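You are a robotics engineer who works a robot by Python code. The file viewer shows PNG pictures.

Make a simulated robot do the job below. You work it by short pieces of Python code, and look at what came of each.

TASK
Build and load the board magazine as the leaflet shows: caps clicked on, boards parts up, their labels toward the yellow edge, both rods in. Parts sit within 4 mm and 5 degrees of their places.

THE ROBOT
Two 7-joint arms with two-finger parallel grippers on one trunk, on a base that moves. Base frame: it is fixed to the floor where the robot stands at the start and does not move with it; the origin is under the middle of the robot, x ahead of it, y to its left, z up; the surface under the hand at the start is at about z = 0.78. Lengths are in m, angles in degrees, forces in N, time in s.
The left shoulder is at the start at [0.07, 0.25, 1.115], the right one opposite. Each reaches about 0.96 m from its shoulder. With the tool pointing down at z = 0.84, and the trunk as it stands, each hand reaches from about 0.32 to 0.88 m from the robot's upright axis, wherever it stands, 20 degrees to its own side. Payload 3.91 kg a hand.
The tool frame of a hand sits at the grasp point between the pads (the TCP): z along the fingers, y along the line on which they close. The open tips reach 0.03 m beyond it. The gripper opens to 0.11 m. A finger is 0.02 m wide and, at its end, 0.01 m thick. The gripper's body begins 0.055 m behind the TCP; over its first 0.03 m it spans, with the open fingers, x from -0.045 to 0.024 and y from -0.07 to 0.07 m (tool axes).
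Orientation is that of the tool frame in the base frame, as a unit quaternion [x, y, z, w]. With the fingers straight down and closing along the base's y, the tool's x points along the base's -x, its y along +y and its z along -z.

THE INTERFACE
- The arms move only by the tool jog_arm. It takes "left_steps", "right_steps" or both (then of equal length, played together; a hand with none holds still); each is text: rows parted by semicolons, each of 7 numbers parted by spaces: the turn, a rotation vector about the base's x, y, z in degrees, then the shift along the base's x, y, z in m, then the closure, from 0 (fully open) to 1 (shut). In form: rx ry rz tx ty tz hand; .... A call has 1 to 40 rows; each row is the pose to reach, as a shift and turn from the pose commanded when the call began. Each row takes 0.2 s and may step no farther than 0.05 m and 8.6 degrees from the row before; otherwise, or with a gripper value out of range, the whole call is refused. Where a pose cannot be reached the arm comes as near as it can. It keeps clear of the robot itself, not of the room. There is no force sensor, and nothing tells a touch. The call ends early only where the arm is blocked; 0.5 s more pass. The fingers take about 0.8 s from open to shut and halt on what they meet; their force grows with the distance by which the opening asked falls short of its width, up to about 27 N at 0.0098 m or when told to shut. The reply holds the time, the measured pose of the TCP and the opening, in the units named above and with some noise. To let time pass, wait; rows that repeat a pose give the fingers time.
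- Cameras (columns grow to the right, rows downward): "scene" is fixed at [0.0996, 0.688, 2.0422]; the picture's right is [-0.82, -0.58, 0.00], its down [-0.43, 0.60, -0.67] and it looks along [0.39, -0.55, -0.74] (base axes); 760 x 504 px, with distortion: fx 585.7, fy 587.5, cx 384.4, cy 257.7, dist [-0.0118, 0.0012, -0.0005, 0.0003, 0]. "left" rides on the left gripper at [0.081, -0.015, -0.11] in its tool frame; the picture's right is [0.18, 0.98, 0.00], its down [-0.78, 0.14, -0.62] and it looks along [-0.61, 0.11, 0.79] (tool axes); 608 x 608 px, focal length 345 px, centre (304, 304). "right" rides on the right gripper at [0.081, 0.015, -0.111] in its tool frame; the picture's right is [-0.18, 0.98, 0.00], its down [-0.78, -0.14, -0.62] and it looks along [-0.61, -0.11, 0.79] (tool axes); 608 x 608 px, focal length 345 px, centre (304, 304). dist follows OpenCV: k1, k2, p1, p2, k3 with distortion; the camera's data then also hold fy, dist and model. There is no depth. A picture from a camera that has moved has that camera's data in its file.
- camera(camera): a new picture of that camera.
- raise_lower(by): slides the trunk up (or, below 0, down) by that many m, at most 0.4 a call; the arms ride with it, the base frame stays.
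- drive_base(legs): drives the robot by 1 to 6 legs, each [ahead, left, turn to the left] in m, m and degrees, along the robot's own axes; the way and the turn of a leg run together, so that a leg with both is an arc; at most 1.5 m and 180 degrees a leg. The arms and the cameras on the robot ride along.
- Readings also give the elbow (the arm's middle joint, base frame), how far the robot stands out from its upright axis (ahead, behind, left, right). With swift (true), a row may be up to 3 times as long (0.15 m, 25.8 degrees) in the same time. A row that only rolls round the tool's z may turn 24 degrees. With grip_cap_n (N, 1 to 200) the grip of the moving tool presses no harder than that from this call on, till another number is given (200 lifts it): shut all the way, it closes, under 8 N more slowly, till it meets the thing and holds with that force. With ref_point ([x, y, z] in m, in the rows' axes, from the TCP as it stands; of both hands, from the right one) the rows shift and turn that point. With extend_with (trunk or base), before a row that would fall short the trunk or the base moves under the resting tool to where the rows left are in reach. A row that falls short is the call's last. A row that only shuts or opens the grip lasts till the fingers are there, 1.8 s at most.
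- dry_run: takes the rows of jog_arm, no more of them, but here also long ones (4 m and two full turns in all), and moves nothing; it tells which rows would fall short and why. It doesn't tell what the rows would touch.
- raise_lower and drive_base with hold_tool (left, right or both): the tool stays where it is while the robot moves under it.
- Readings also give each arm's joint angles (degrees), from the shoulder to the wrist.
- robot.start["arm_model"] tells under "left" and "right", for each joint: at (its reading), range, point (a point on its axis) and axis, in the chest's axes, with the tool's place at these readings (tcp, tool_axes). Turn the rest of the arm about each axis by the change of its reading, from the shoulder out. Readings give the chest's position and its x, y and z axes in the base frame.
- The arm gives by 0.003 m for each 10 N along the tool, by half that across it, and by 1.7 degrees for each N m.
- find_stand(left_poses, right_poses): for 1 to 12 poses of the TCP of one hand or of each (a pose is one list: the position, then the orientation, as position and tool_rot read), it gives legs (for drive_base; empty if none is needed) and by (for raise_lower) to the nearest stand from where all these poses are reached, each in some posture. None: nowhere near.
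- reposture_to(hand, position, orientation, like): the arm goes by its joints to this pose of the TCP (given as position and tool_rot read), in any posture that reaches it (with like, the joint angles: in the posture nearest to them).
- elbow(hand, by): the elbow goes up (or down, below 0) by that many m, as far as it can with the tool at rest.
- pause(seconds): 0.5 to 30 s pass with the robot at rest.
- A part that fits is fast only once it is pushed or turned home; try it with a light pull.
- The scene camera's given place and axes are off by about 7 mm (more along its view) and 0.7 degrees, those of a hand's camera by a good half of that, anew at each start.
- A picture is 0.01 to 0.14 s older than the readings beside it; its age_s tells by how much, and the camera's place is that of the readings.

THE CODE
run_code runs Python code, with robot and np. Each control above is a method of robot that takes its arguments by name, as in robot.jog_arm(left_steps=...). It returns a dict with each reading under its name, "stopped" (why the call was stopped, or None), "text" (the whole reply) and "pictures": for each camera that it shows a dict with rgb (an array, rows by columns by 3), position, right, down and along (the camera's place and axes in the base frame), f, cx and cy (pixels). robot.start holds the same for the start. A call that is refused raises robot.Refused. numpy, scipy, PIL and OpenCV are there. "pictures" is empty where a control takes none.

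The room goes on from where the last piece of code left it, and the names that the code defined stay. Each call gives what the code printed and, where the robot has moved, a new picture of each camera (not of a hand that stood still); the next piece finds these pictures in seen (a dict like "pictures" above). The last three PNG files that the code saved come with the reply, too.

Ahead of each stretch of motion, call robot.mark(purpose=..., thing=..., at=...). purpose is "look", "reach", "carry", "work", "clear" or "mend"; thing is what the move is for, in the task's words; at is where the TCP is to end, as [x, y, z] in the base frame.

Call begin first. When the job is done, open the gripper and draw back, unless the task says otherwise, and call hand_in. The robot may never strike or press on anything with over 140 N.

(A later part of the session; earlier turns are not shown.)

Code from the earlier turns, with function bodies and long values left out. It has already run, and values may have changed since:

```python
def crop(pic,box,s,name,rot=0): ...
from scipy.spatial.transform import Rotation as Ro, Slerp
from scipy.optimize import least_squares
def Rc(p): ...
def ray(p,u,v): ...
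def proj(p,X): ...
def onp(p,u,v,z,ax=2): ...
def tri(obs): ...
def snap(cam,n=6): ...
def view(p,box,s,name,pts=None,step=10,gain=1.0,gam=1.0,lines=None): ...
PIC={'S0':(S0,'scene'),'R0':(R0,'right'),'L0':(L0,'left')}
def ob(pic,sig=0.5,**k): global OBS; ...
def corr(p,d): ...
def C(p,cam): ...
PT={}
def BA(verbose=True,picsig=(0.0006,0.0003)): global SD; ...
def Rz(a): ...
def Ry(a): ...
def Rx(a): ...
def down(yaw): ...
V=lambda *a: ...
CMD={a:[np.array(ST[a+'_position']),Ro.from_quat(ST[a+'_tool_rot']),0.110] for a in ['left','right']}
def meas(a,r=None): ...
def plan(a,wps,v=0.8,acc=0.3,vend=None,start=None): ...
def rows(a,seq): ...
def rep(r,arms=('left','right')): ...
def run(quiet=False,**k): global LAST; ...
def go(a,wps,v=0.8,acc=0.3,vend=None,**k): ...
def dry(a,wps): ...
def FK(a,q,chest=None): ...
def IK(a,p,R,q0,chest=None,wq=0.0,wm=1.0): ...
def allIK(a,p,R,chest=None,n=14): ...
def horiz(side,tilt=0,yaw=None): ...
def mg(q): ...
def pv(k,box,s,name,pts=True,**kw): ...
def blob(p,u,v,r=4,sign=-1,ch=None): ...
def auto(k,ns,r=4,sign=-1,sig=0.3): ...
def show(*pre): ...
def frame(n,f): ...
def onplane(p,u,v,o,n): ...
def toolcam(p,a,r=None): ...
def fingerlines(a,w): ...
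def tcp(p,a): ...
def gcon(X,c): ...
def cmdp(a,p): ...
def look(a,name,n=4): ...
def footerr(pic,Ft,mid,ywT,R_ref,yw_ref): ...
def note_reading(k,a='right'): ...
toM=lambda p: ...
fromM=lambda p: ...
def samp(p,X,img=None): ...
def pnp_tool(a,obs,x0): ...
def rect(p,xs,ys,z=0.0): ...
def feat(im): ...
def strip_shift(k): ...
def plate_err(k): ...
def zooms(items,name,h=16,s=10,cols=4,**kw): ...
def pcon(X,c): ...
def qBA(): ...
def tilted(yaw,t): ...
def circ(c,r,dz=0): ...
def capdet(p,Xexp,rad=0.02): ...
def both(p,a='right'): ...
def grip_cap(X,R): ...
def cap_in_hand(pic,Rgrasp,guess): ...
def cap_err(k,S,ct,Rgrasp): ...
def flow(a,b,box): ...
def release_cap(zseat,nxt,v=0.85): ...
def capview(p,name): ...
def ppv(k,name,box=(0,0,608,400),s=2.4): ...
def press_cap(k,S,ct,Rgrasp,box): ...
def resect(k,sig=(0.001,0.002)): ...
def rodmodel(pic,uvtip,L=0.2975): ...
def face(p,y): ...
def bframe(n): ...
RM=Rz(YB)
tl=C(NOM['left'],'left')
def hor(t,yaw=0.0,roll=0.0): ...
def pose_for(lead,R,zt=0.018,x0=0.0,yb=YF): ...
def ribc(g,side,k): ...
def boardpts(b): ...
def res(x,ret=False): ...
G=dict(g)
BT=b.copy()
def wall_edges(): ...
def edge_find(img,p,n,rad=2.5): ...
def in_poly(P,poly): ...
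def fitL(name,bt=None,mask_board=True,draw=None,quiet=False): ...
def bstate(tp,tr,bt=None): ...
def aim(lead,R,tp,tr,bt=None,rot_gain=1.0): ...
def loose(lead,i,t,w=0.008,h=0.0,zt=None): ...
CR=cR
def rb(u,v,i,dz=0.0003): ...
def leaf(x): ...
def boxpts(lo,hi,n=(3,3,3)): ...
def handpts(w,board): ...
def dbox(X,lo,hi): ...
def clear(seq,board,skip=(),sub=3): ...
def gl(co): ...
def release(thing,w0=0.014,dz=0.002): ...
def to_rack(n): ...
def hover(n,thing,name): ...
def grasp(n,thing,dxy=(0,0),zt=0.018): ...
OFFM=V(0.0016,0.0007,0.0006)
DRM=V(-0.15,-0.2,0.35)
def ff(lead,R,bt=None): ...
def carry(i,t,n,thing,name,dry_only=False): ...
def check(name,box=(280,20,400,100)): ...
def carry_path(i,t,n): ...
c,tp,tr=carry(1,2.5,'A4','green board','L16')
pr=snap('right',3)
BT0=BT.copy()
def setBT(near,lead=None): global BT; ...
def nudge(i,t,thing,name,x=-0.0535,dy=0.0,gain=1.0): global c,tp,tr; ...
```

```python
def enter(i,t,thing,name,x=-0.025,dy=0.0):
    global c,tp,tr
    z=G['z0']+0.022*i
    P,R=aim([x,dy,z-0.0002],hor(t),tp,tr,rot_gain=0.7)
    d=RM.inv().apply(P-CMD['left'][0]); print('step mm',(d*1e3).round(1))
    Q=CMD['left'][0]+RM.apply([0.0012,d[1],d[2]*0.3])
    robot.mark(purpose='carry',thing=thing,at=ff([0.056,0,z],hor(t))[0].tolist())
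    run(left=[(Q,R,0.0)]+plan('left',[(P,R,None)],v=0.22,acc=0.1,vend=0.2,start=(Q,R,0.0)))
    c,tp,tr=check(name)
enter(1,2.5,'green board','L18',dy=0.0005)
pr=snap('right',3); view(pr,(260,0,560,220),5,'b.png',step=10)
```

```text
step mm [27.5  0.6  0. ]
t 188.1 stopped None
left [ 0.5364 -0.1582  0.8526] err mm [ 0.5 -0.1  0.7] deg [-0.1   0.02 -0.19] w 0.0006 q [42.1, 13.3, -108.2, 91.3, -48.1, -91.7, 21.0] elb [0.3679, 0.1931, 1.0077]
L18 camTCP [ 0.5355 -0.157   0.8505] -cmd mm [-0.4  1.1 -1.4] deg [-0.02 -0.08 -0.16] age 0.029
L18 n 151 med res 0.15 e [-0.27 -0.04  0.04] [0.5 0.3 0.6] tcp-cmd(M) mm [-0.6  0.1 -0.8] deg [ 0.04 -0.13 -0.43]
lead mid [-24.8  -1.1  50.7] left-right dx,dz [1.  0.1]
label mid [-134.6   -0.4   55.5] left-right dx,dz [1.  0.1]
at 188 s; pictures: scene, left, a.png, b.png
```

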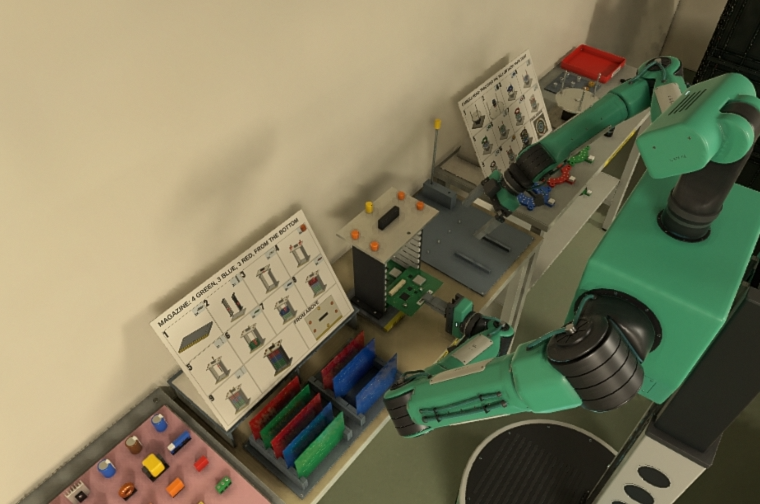

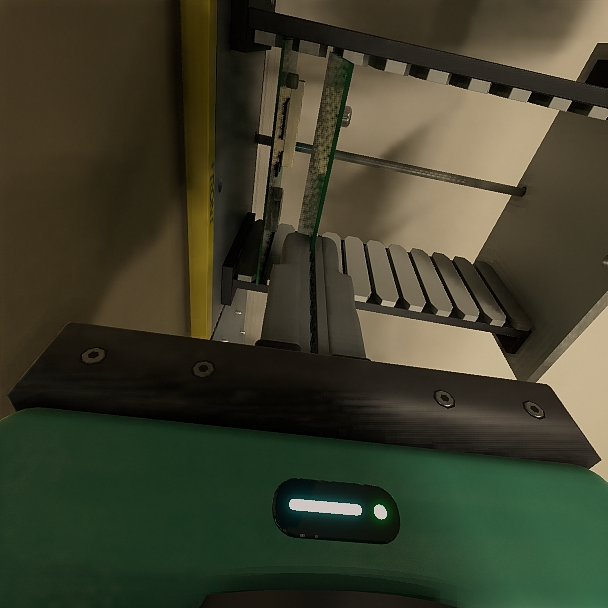

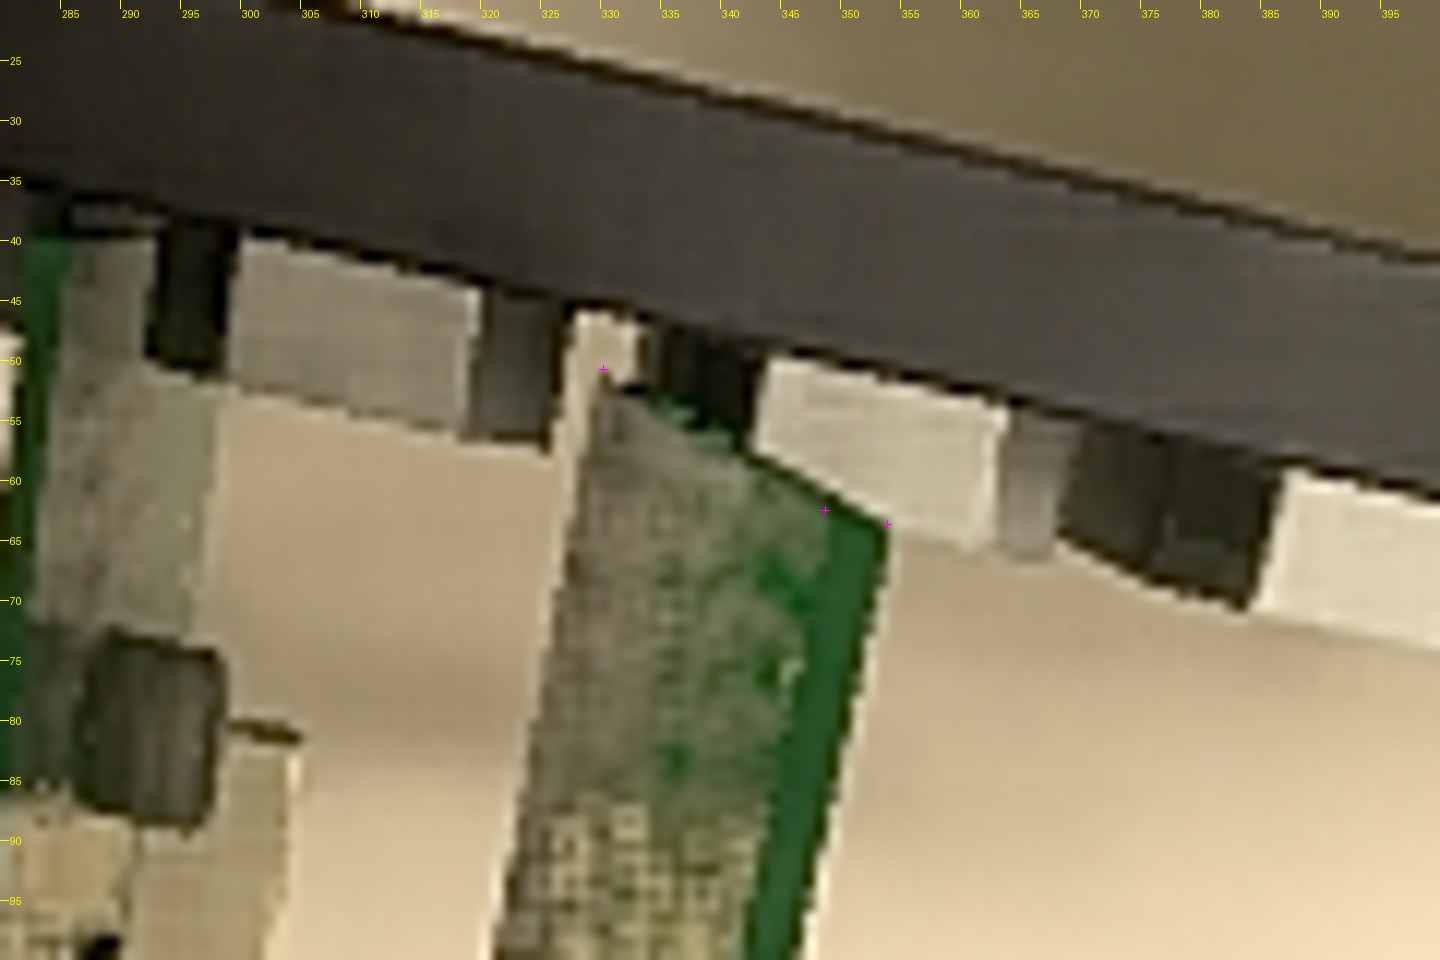

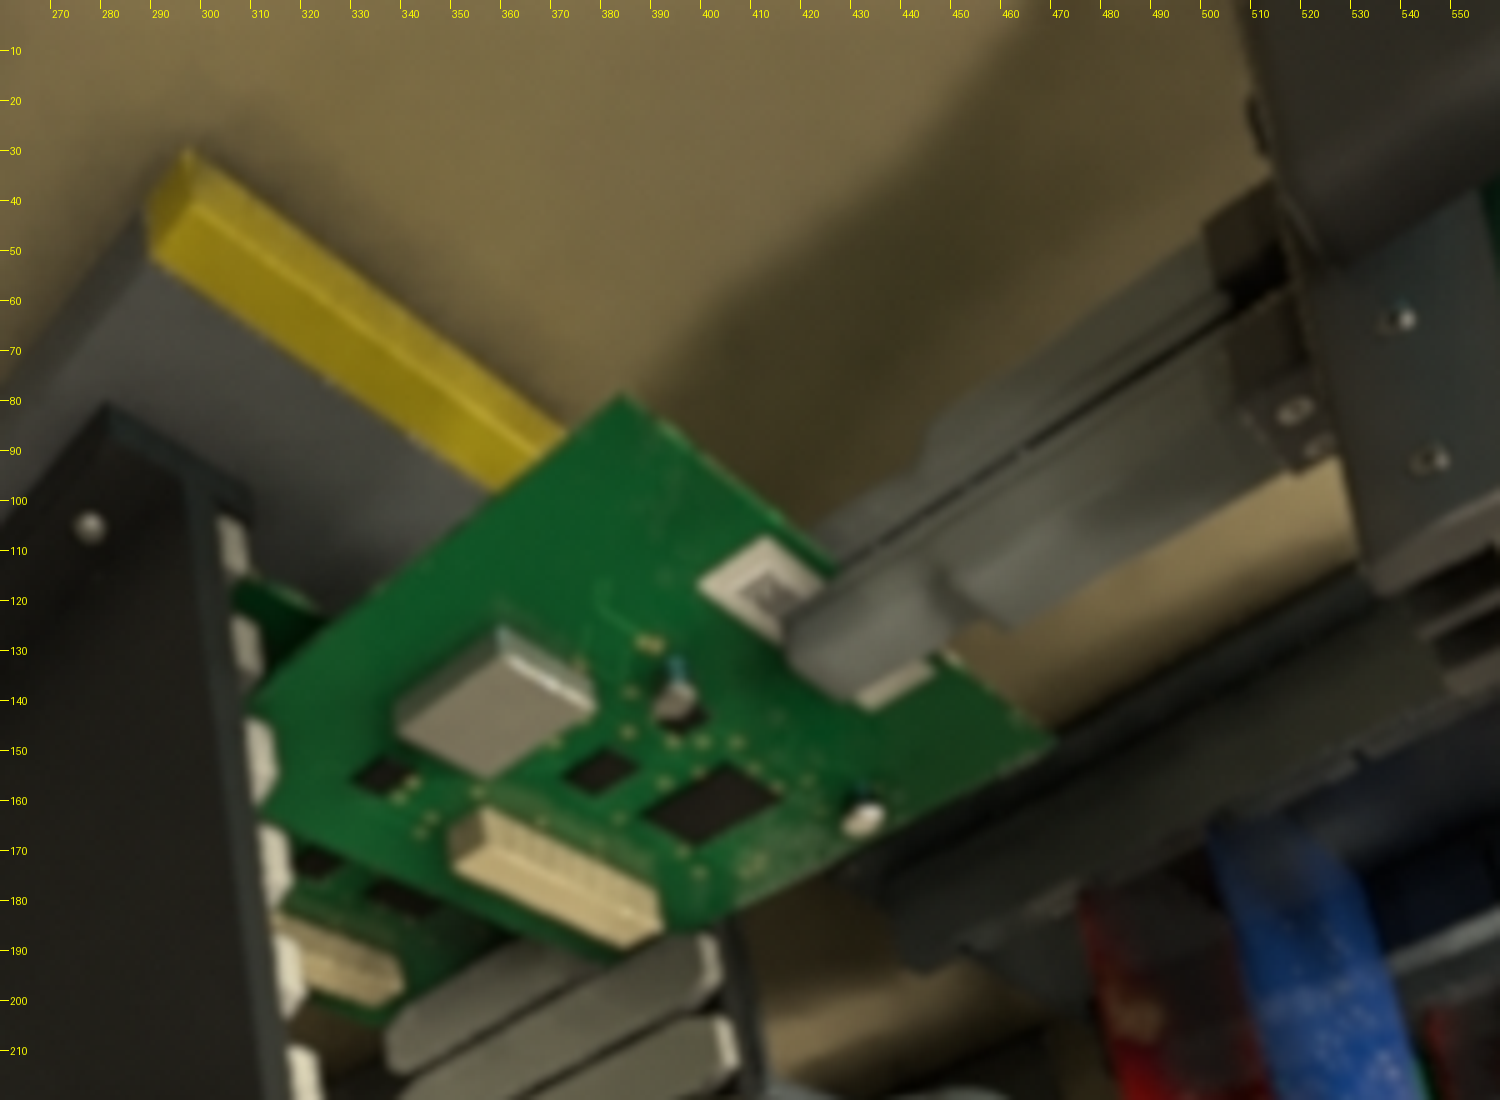

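```python
OFF=CMD['left'][0]-tp; dRo=CMD['left'][1]*tr.inv()
P1,R1=loose(-0.012,1,13,w=0.007,h=0.0003); P3,R3=loose(0.0565,1,13,w=0.007,h=0.0005)
P3=P3+RM.apply([0.0005,0.001,0])
print(OFF,CMD['left'][0],P1,P3)
robot.mark(purpose='carry',thing='green board',at=P3.tolist())
p,R,w=CMD['left']
seq=[(p,R,0.007)]+plan('left',[(P1,R1,None,0.01),(P3,R3,None)],v=0.4,acc=0.2,vend=0.08,start=(p,R,0.007))
clear(seq,False)
run(left=seq)
def seat(i,name):
    look('left',name); c=C(*PIC[name]); view(c,(240,0,440,300),4,'a.png',step=10,gain=1.6,gam=0.8)
    pr=snap('right',3); z=G['z0']+0.022*i+0.0003
    L_=[proj(CR,[fromM([x,-0.073,z]),fromM([x,0.073,z])]) for x in (-0.055,)]
    u0,v0=L_[0][0]; view(pr,(int(u0)-20,int(v0)-15,int(u0)+110,int(v0)+65),11,'b.png',step=5,gain=1.3,gam=0.8,lines=L_)
seat(1,'L19')
```

```text
[ 0.0006 -0.0001  0.0008] [ 0.5359 -0.1581  0.8519] [ 0.5497 -0.1587  0.8518] [ 0.6187 -0.1617  0.852 ]
rows 11 {'body-table': (16, 0)}
t 190.9 stopped None
left [ 0.6175 -0.1622  0.8514] err mm [-1.2 -0.5 -0.6] deg [0.18 0.08 0.11] w 0.0073 q [46.5, 13.1, -101.1, 87.1, -33.6, -79.6, 17.2] elb [0.3922, 0.1938, 1.0289]
L19 camTCP [ 0.6165 -0.1622  0.8516] -cmd mm [-2.2 -0.5 -0.4] deg [0.25 0.01 0.03] age 0.041
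at 191 s; pictures: scene, left, a.png, b.png
```

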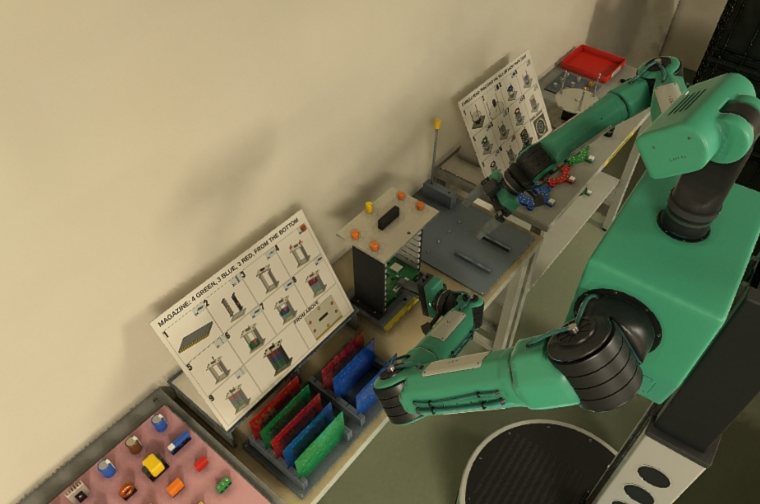

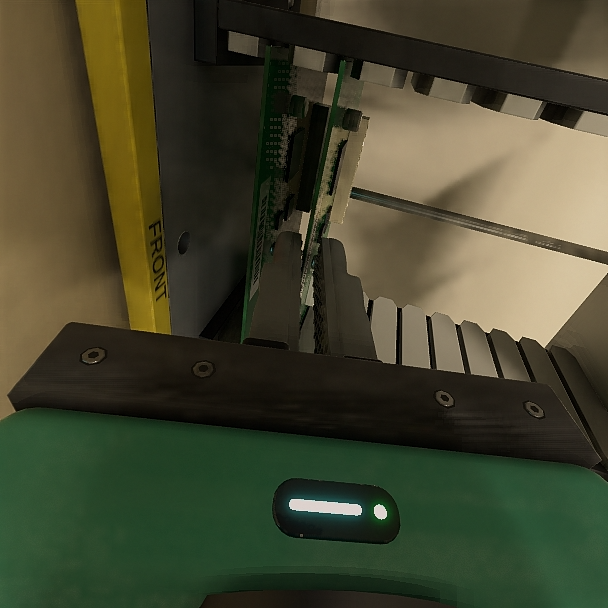

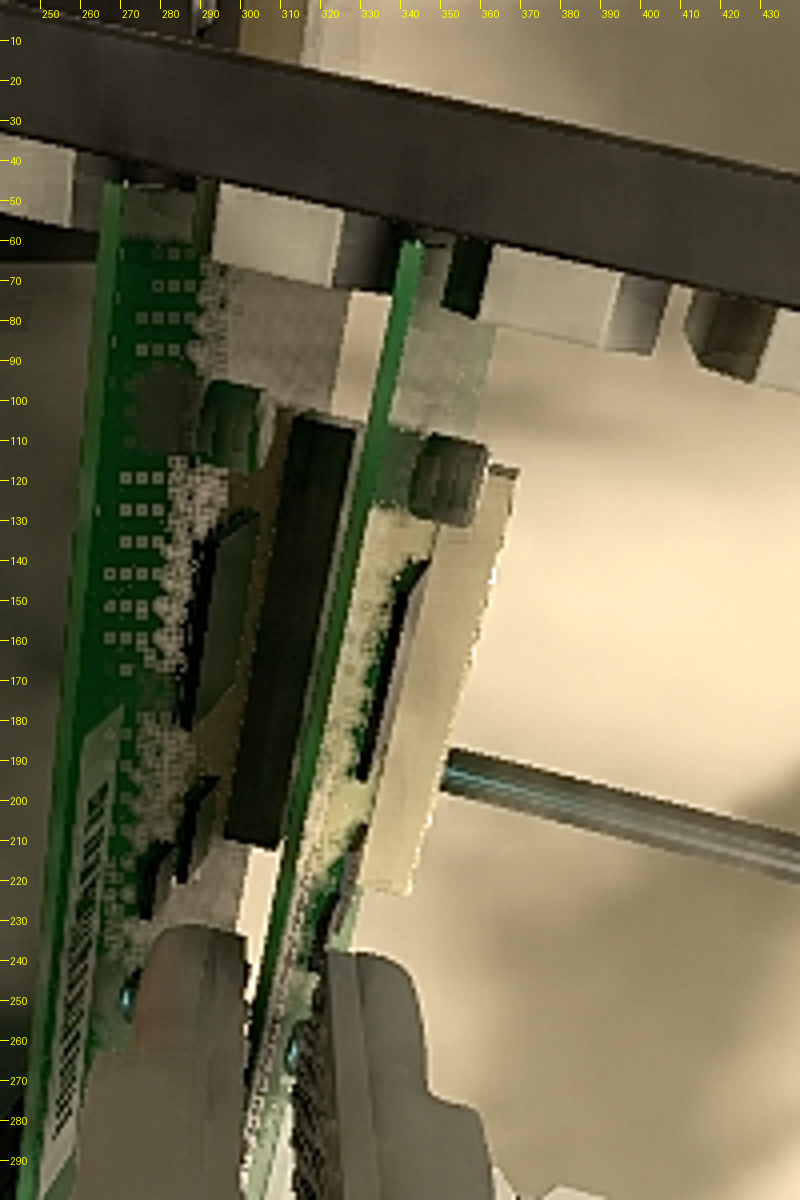

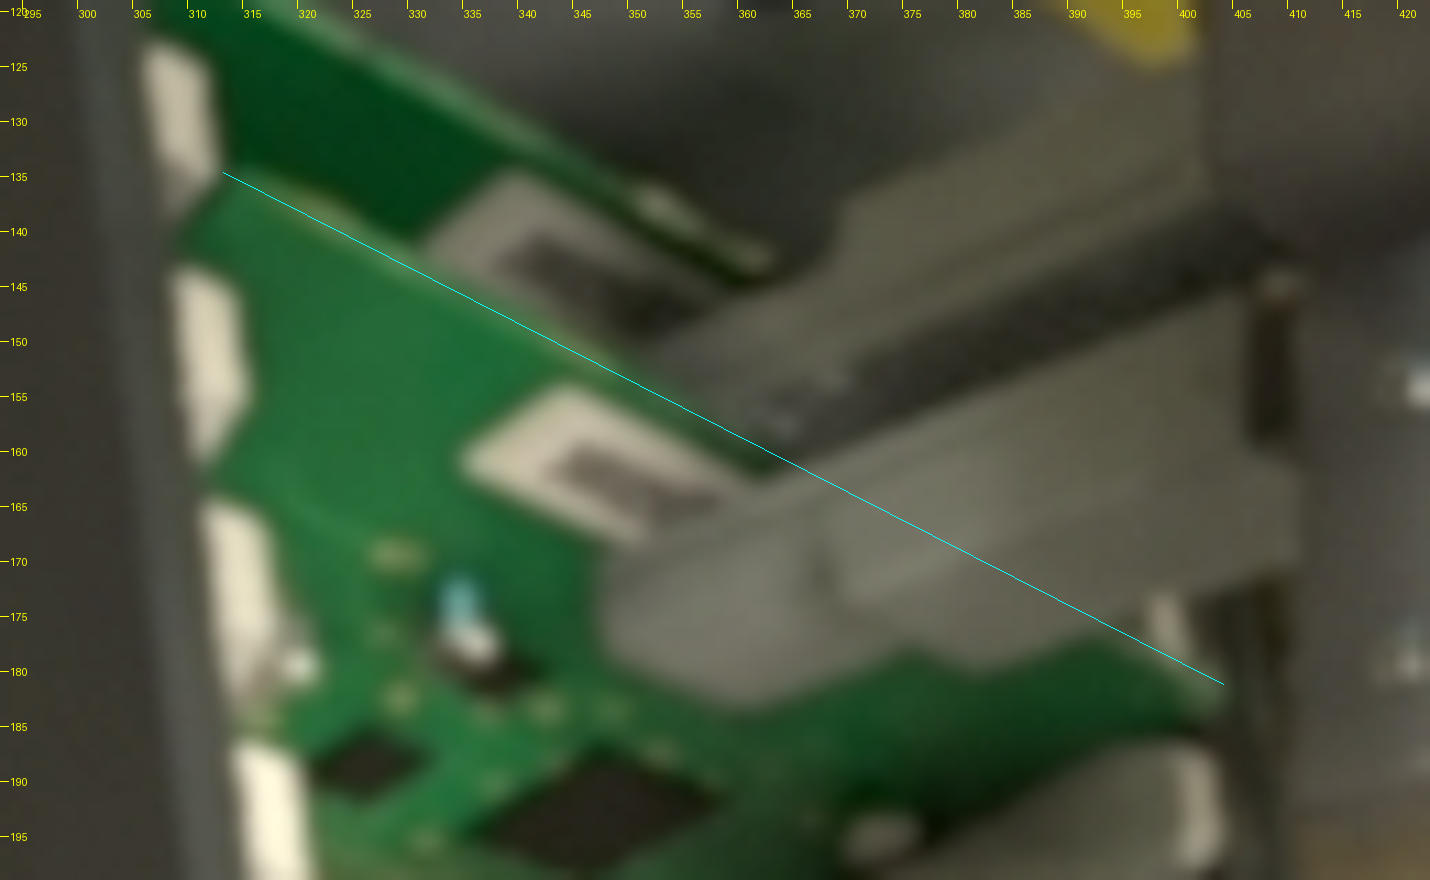

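```python
release('green board',w0=0.011,dz=0.001)
seq=plan('left',to_rack('B0'),v=0.8,acc=0.3); print(robot.dry_run(left_steps=rows('left',seq))['text']); clear(seq,False)
```

```text
every row is in reach
rows 17 {'fing-rack': (15, 16)}
at 192 s; pictures: scene, left
```

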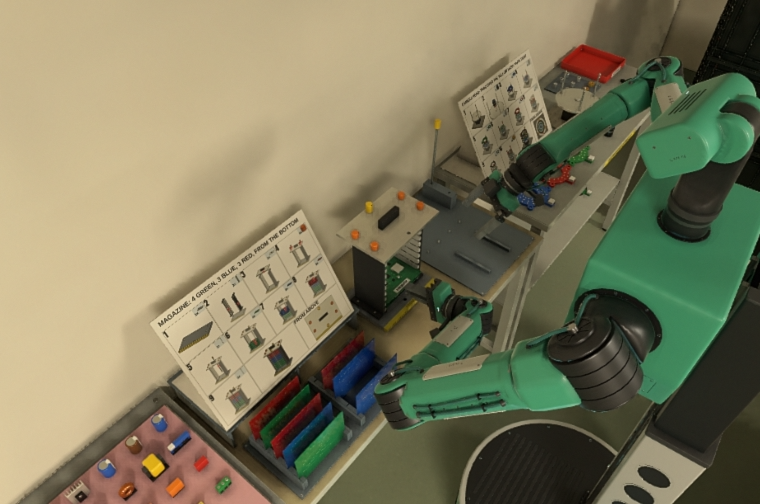

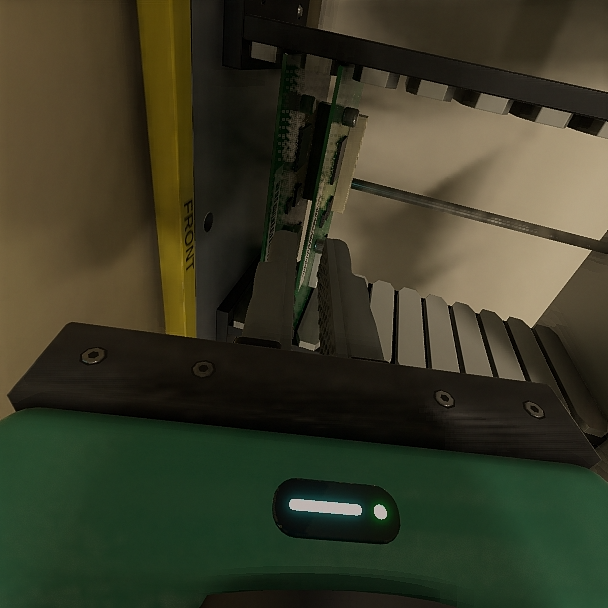

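```python
c=hover('B0','green board','L20')
pr=snap('right',3); 
def lines_all(n): return [proj(CR,[fromM([-0.055,-0.073,G['z0']+0.022*i+0.0003]),fromM([-0.055,0.073,G['z0']+0.022*i+0.0003])]) for i in range(n)]
view(pr,(290,100,420,200),11,'b.png',step=5,gain=1.2,gam=0.9,lines=lines_all(2))
```

```text
rows 17 {'fing-rack': (15, 16)}
t 196.5 stopped None
left [0.5256 0.3113 0.9392] err mm [ 0.2 -0.1  0.1] deg [ 0.08 -0.08 -0.19] w 0.0212 q [66.1, 74.1, -88.3, 107.9, 76.6, -71.8, -57.6] elb [0.2287, 0.5011, 1.2473]
L20 camTCP [0.5256 0.3107 0.9384] -cmd mm [ 0.2 -0.6 -0.7] deg [ 0.13 -0.01 -0.37] age 0.033
at 197 s; pictures: scene, left, a.png, b.png
```

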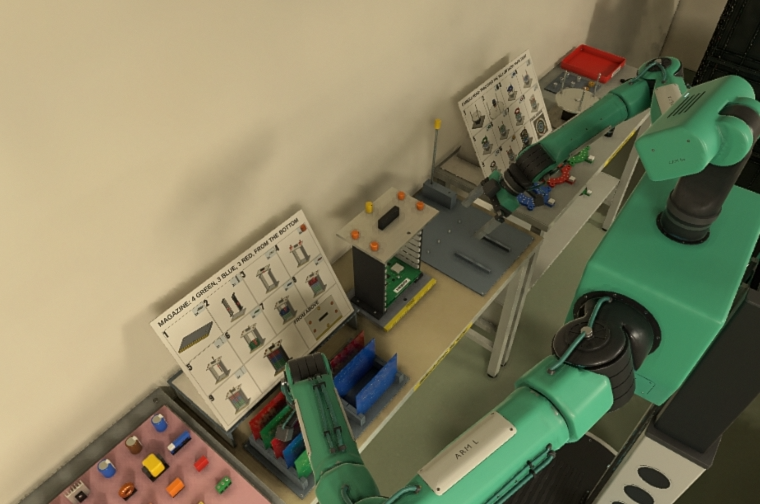

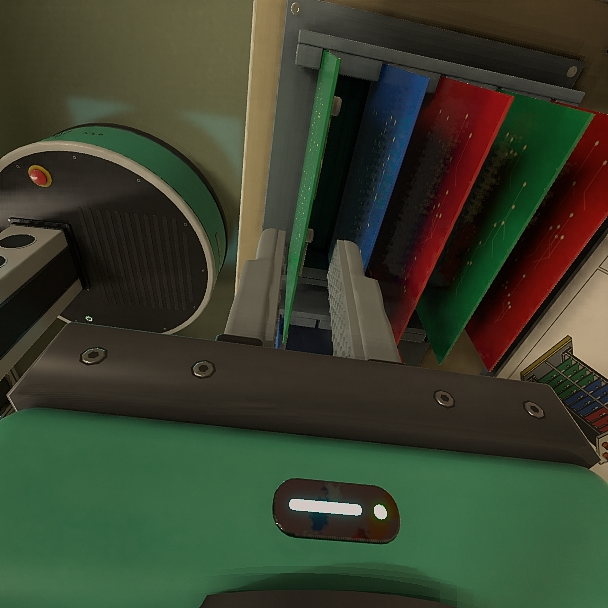

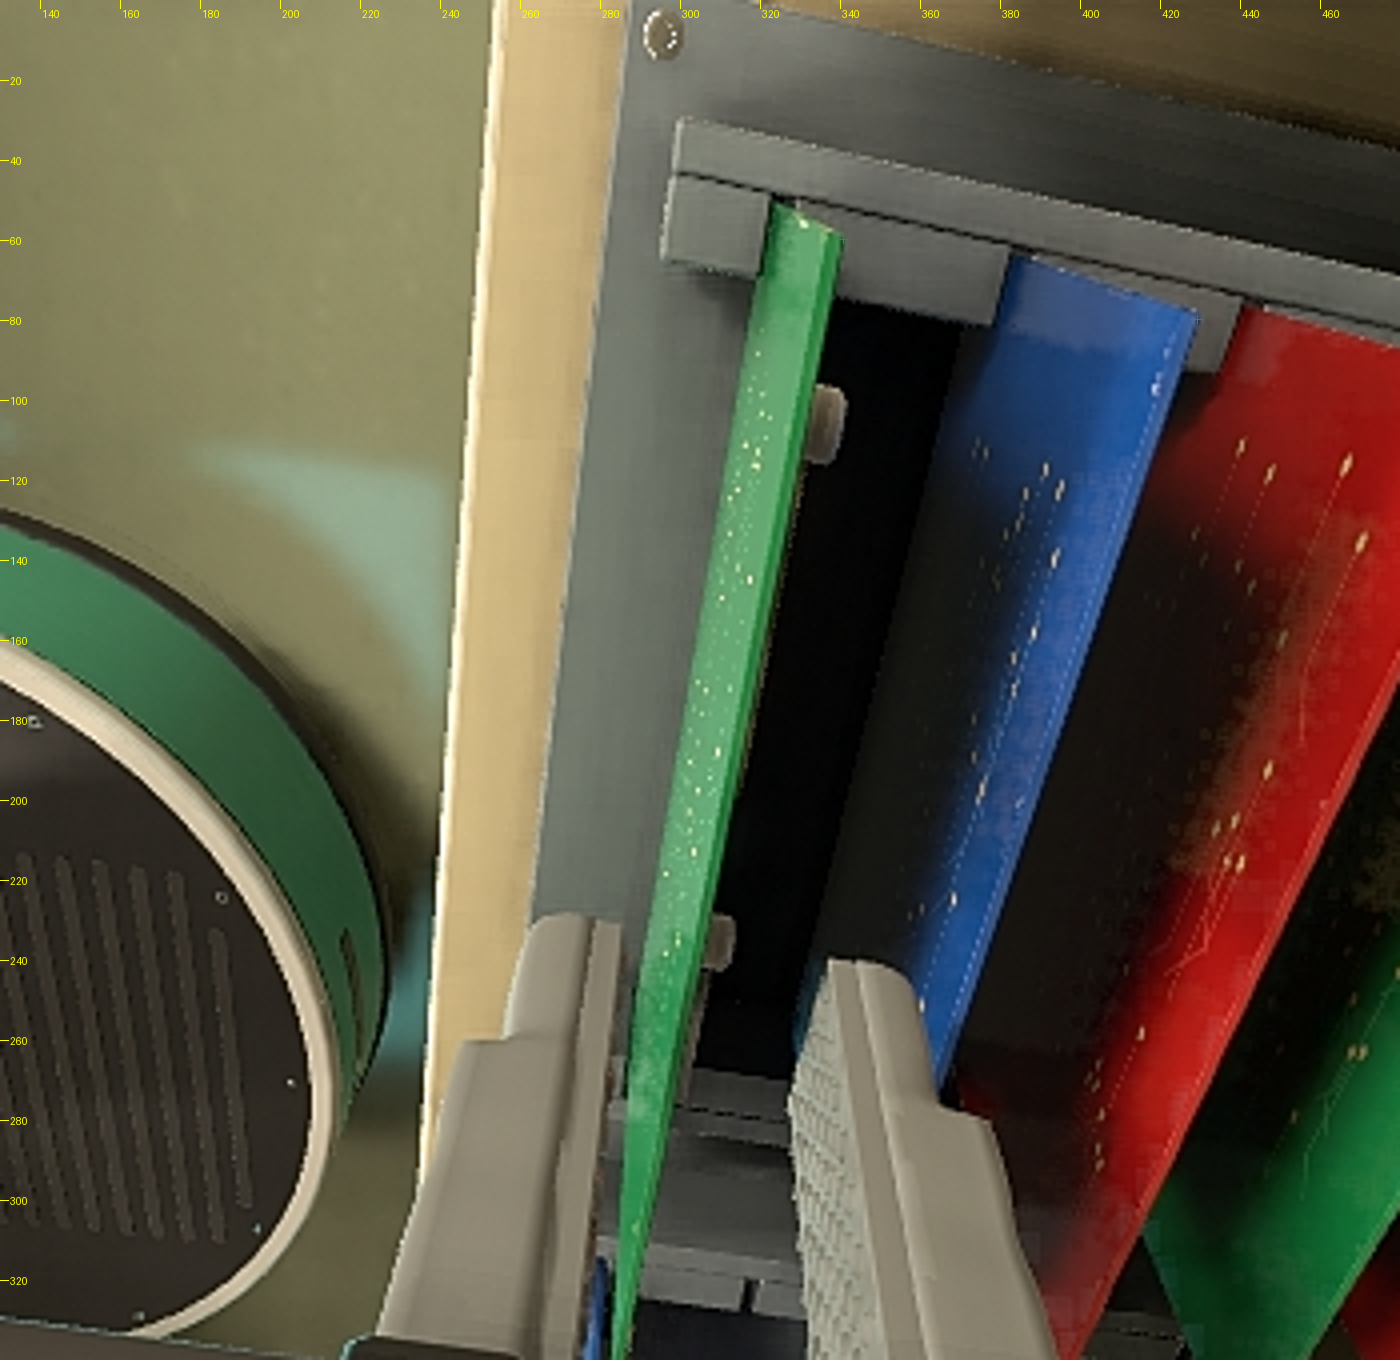

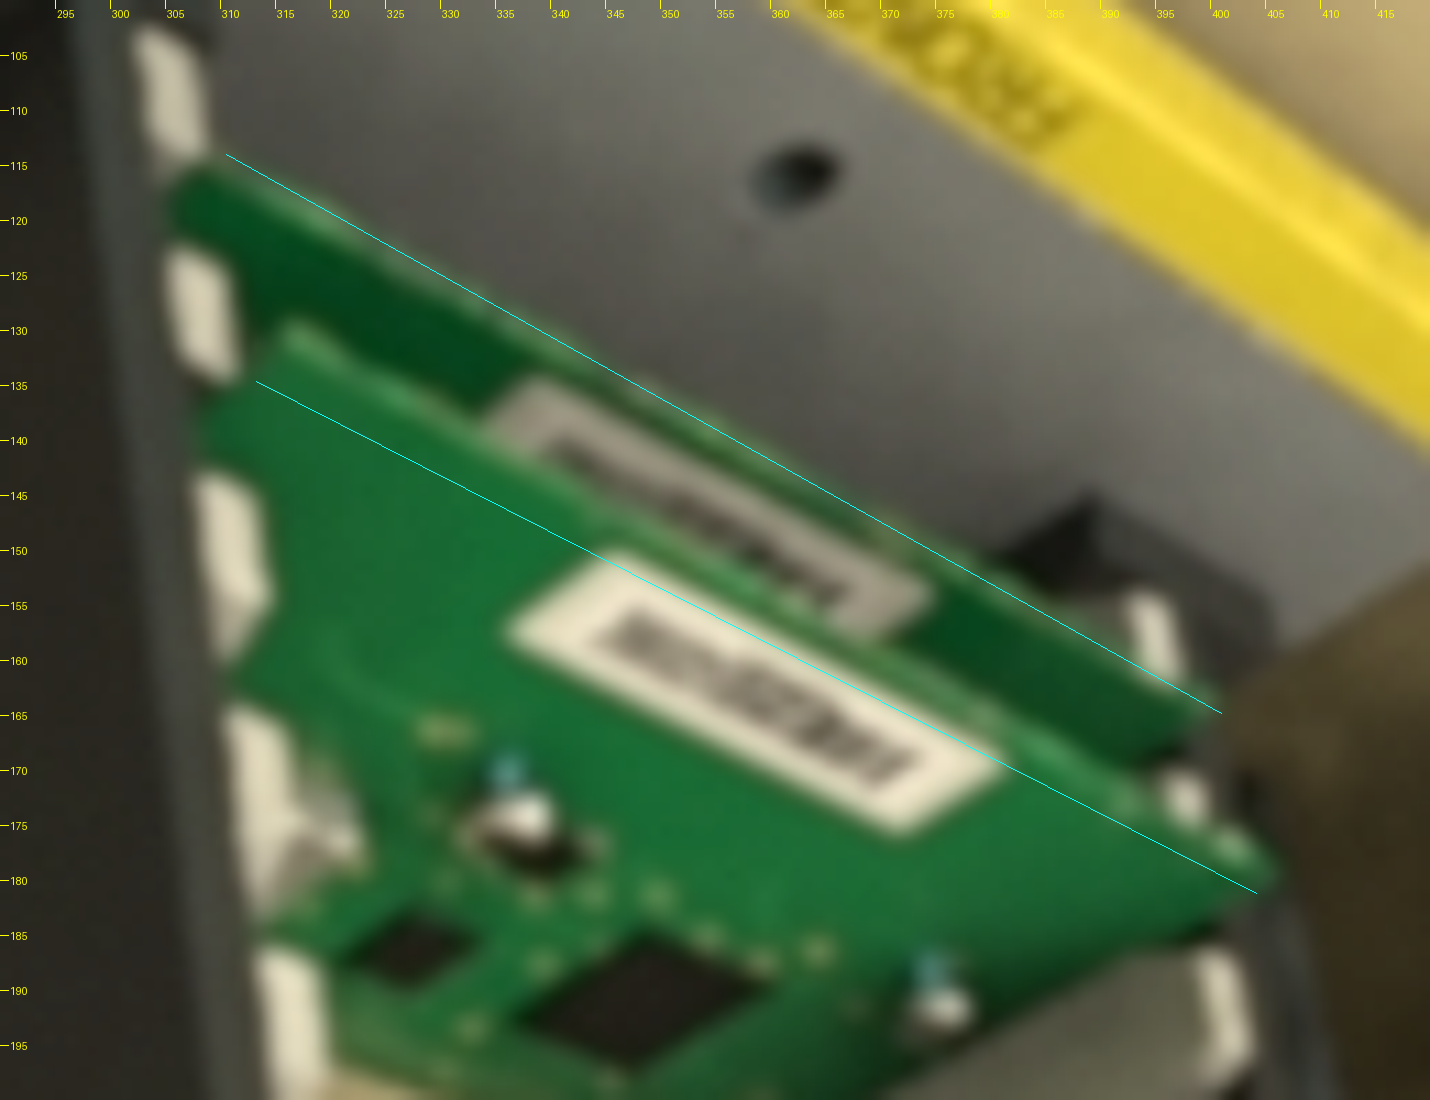

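```python
print(rb(316.3,130,1),rb(405.3,179,1), onp(c,338.7,58,0.8942)-PT['B0l'])
grasp('B0','green board',(-0.0005,0.0005))
BT=BT0.copy(); OFFM=V(0.0016,-0.0008,0.0008); DRM=V(-0.1,0.05,0.25)
carry(2,0,'B0','green board','L21',True)
```

```text
[-60.9 -74.8  50.6] [-58.5  69.9  50.6] [-0.0009  0.0005  0.0001]
t 198.2 stopped None
left [0.5266 0.3105 0.912 ] err mm [ 1.7 -1.4 -0.1] deg [ 0.01  0.32 -0.19] w 0.0006 q [64.4, 72.5, -90.3, 105.6, 75.3, -68.8, -57.4] elb [0.2384, 0.4975, 1.2443]
rows 23 {'fing-rack': (23, 0), 'board-table': (12, 0), 'board-rack': (23, 6), 'board-wallL': (6, 22), 'board-wallR': (6, 22), 'body-table': (29, 22)}
every row is in reach
at 198 s; pictures: scene, left
```

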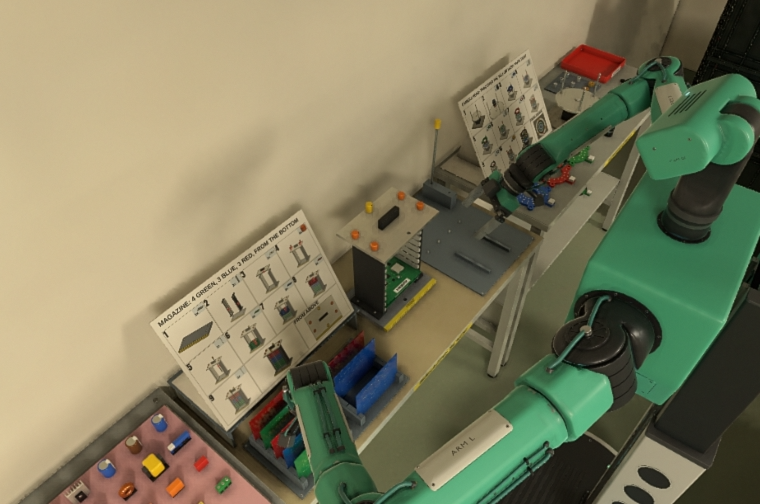

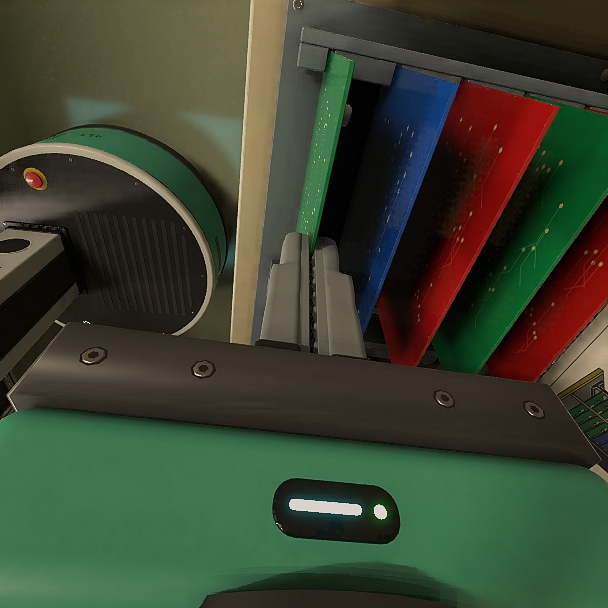

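```python
def autoBT(img,quiet=False):
    global BT
    img=img.astype(float); x=np.zeros(6)
    def mk(x): b=BT0.copy(); b[:6]+=x; return boardpts(b)
    for rad in (5,2.5,1.5):
        f=mk(x); M=[]
        for A,B,ts in [((1,0,1),(1,1,1),np.linspace(0.03,0.5,10)),((1,0,1),(-1,0,1),np.linspace(0.01,0.4,10)),((1,1,-1),(-1,1,-1),np.linspace(0.08,0.55,8))]:
            a,b_=proj(tl,[f(*A),f(*B)]); d=(b_-a)/np.linalg.norm(b_-a); n=np.array([-d[1],d[0]])
            for t in ts:
                uv=proj(tl,f(*A)*(1-t)+f(*B)*t)[0]
                q=edge_find(img,uv,n,rad if A==(1,0,1) and B==(1,1,1) else min(rad,2))
                if q and q[1]>8: M.append((A,B,t,uv+q[0]*n,n))
        def fr(x):
            f=mk(x); return np.array([(proj(tl,f(*A)*(1-t)+f(*B)*t)[0]-u)@n/0.5 for A,B,t,u,n in M]+list(x/[0.0015,0.0003,0.001,0.005,0.004,0.002]))
        s=least_squares(fr,x,x_scale=0.001,loss='cauchy'); x=s.x
    BT=BT0.copy(); BT[:6]+=x; f=boardpts(BT)
    print('BT',(BT[:3]*1e3).round(1),np.degrees(BT[3:6]).round(2),'n',len(M),'med',np.median(abs(s.fun[:-6])*0.5).round(2),proj(tl,[f(1,0,1),f(1,1,-1)]).round(1).tolist())
for k in ('L9','L10','L15','L16','L17'): autoBT(PIC[k][0]['rgb'])
autoBT(snap('left',3)['rgb'])
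BT[3:6]=BT0[3:6]; BT[1]=BT0[1]
c,tp,tr=carry(2,0,'B0','green board','L21')
autoBT(PIC['L21'][0]['rgb']); bstate(tp,tr)
```

```text
BT [ 0.5 -1.  16.6] [0.   0.18 0.03] n 28 med 0.11 [[354.4, 66.5], [330.4, 51.6]]
BT [ 0.5 -0.9 16.6] [-0.    0.16  0.02] n 28 med 0.12 [[354.4, 66.4], [330.4, 51.6]]
BT [ 1.  -1.  16.8] [-0.08 -0.28  0.01] n 20 med 0.08 [[354.2, 64.2], [330.3, 52.4]]
BT [ 1.  -1.1 16.8] [-0.01  0.15  0.03] n 27 med 0.11 [[354.4, 64.2], [330.4, 50.5]]
BT [ 1.1 -1.1 16.8] [ 0.01 -0.03  0.01] n 27 med 0.08 [[354.4, 64.0], [330.2, 51.2]]
BT [ 1.5 -0.9 16.7] [-0.19 -0.09  0.03] n 24 med 0.16 [[355.3, 62.4], [331.3, 50.7]]
rows 23 {'fing-rack': (23, 0), 'board-table': (12, 0), 'board-rack': (23, 6), 'board-wallL': (6, 22), 'board-wallR': (6, 22), 'body-table': (29, 22)}
t 203.8 stopped None
left [ 0.5046 -0.1575  0.8684] err mm [ 0.7 -0.4  0.5] deg [-0.13  0.13 -0.05] w 0.0006 q [40.3, 14.0, -108.7, 95.4, -52.4, -95.8, 18.5] elb [0.3576, 0.197, 0.9996]
L21 camTCP [ 0.5039 -0.1573  0.8676] -cmd mm [ 0.1 -0.2 -0.3] deg [ 0.02  0.05 -0.12] age 0.032
L21 n 175 med res 0.15 e [-0.19 -0.01 -0.11] [ 0.2 -0.5  0. ] tcp-cmd(M) mm [ 0.2 -0.1 -0.1] deg [-0.07  0.09 -0.32]
lead mid [-56.2  -1.1  72.7] left-right dx,dz [ 0.2 -0.4]
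label mid [-166.1   -0.9   72.9] left-right dx,dz [ 0.2 -0.4]
BT [ 1.7 -0.9 16.6] [0.06 0.08 0.02] n 28 med 0.09 [[355.5, 61.6], [330.7, 49.3]]
lead mid [-56.3  -1.   72.5] left-right dx,dz [ 0.4 -0.5]
label mid [-166.2   -0.7   73.1] left-right dx,dz [ 0.4 -0.5]
at 204 s; pictures: scene, left, a.png
```

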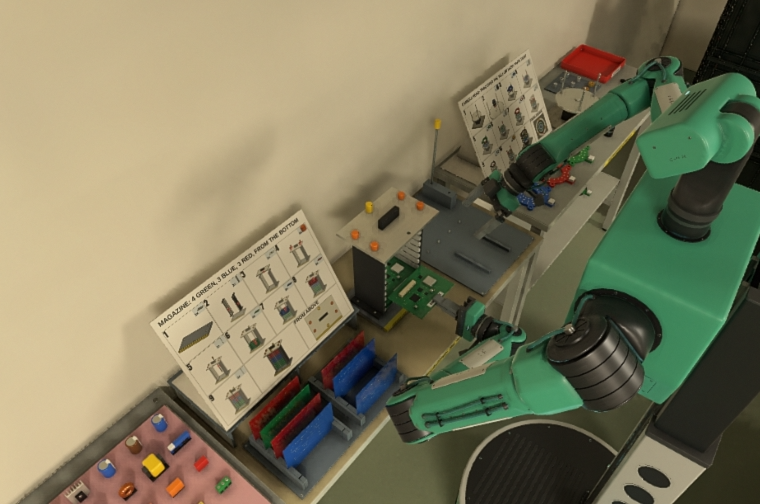

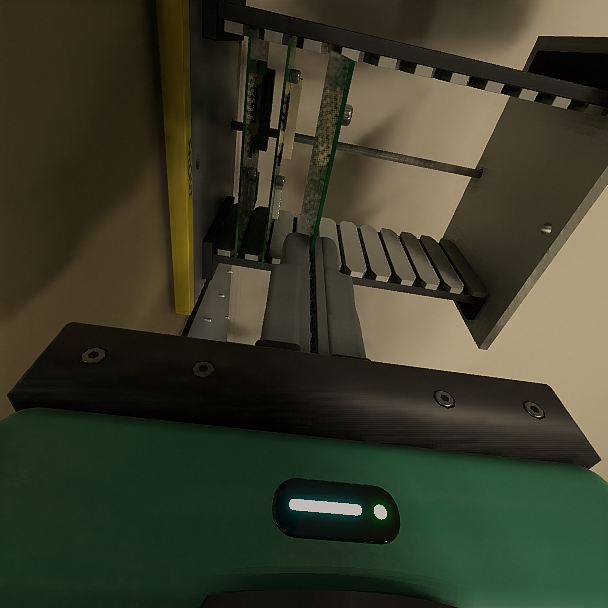

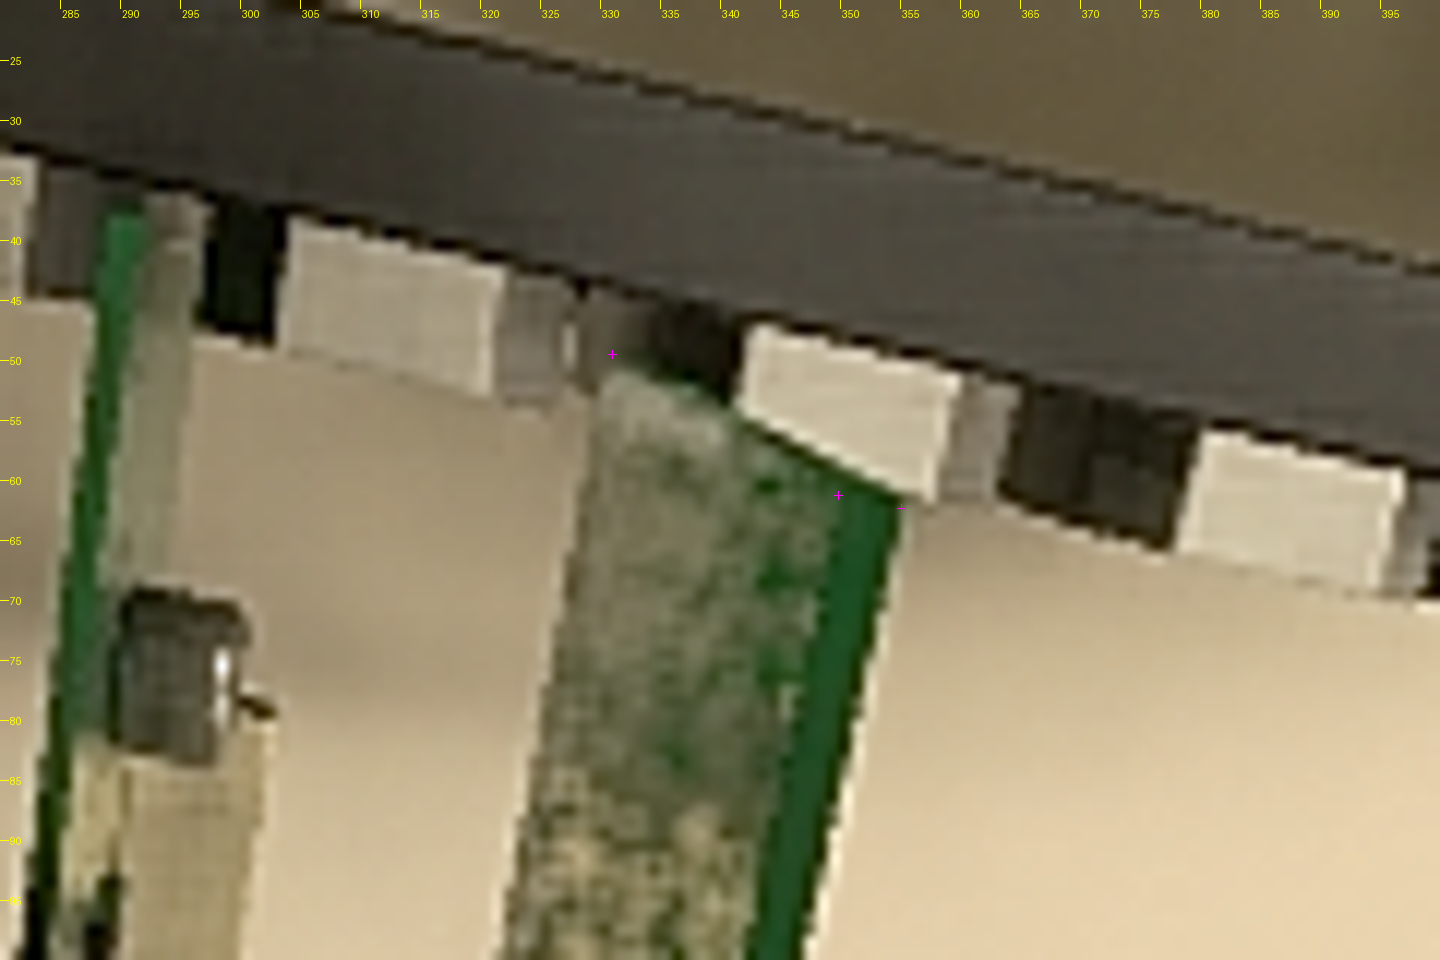

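```python
def check(name,box=(280,20,400,100)):
    look('left',name); autoBT(PIC[name][0]['rgb']); c,tp,tr=fitL(name); bstate(tp,tr)
    f=boardpts(BT)
    view(c,box,8,'a.png',step=5,gain=1.6,gam=0.8,pts=proj(tl,[f(1,0,1),f(1,0,-1),f(1,1,-1)]))
    return c,tp,tr
nudge(2,0,'green board','L22',x=-0.053,dy=0.0004)
```

```text
step mm [ 3.3  1.1 -0.9]
t 204.5 stopped None
left [ 0.5069 -0.1564  0.8679] err mm [-0.3 -0.2  0.9] deg [ 0.09  0.12 -0.15] w 0.0006 q [40.4, 13.9, -108.7, 95.0, -52.5, -95.7, 18.5] elb [0.3584, 0.2001, 1.0028]
L22 camTCP [ 0.5067 -0.1569  0.8661] -cmd mm [-0.6 -0.6 -0.9] deg [ 0.11  0.22 -0.2 ] age 0.035
BT [ 1.7 -0.9 16.6] [0.06 0.09 0.02] n 28 med 0.08 [[355.5, 61.6], [330.7, 49.3]]
L22 n 172 med res 0.15 e [-0.23  0.05  0.04] [ 0.6 -0.1 -0.2] tcp-cmd(M) mm [-1.  -0.8 -0.1] deg [ 0.1   0.12 -0.41]
lead mid [-54.1  -0.7  72.1] left-right dx,dz [0.4 0.4]
label mid [-164.    -0.4   72.3] left-right dx,dz [0.4 0.4]
at 205 s; pictures: scene, a.png
```

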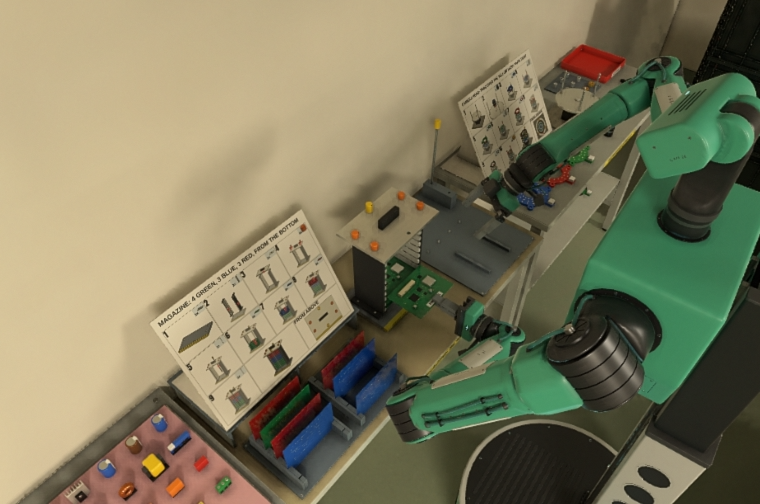

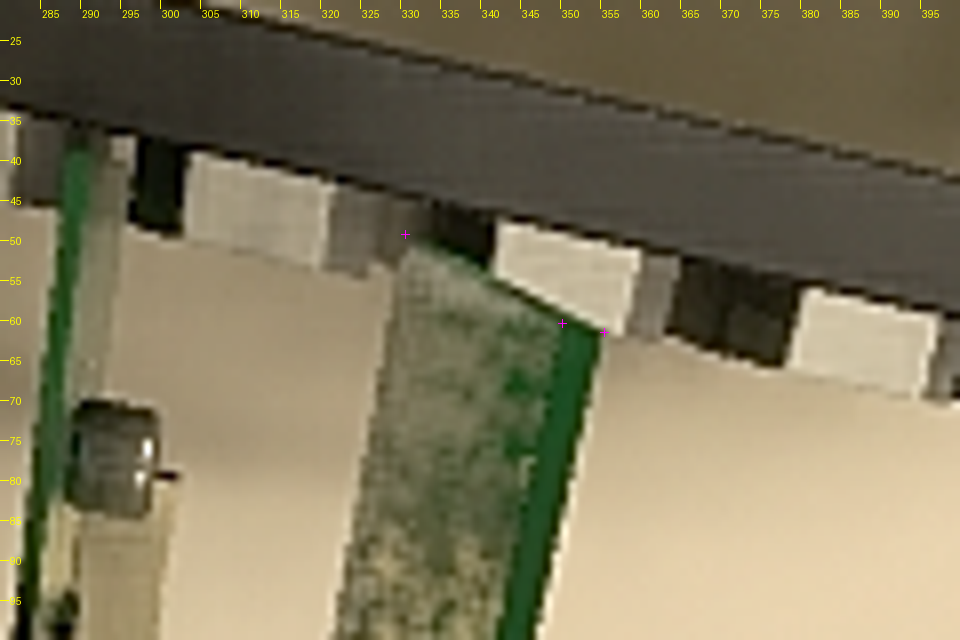

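```python
enter(2,0,'green board','L23',x=-0.025,dy=0.0004)
pr=snap('right',3); view(pr,(260,40,500,220),6,'b.png',step=10)
```

```text
step mm [29.1  0.7 -0.2]
t 206.2 stopped None
left [ 0.5345 -0.159   0.8651] err mm [-1.9 -1.8 -1.7] deg [ 0.21  0.14 -0.2 ] w 0.0006 q [41.5, 13.6, -106.9, 92.1, -51.1, -92.3, 19.5] elb [0.3674, 0.1961, 1.0065]
L23 camTCP [ 0.5353 -0.1591  0.866 ] -cmd mm [-1.1 -1.9 -0.8] deg [ 0.31  0.19 -0.24] age 0.026
BT [ 1.7 -0.9 16.6] [0.02 0.14 0.  ] n 27 med 0.12 [[355.5, 61.5], [330.8, 49.0]]
L23 n 164 med res 0.15 e [-0.29  0.01 -0.07] [ 0.  -1.1 -0.3] tcp-cmd(M) mm [-0.9 -1.5 -0.8] deg [ 0.24  0.18 -0.52]
lead mid [-25.   -0.7  71.2] left-right dx,dz [0.5 0.4]
label mid [-134.8   -0.3   71.3] left-right dx,dz [0.5 0.4]
at 206 s; pictures: scene, left, a.png, b.png
```

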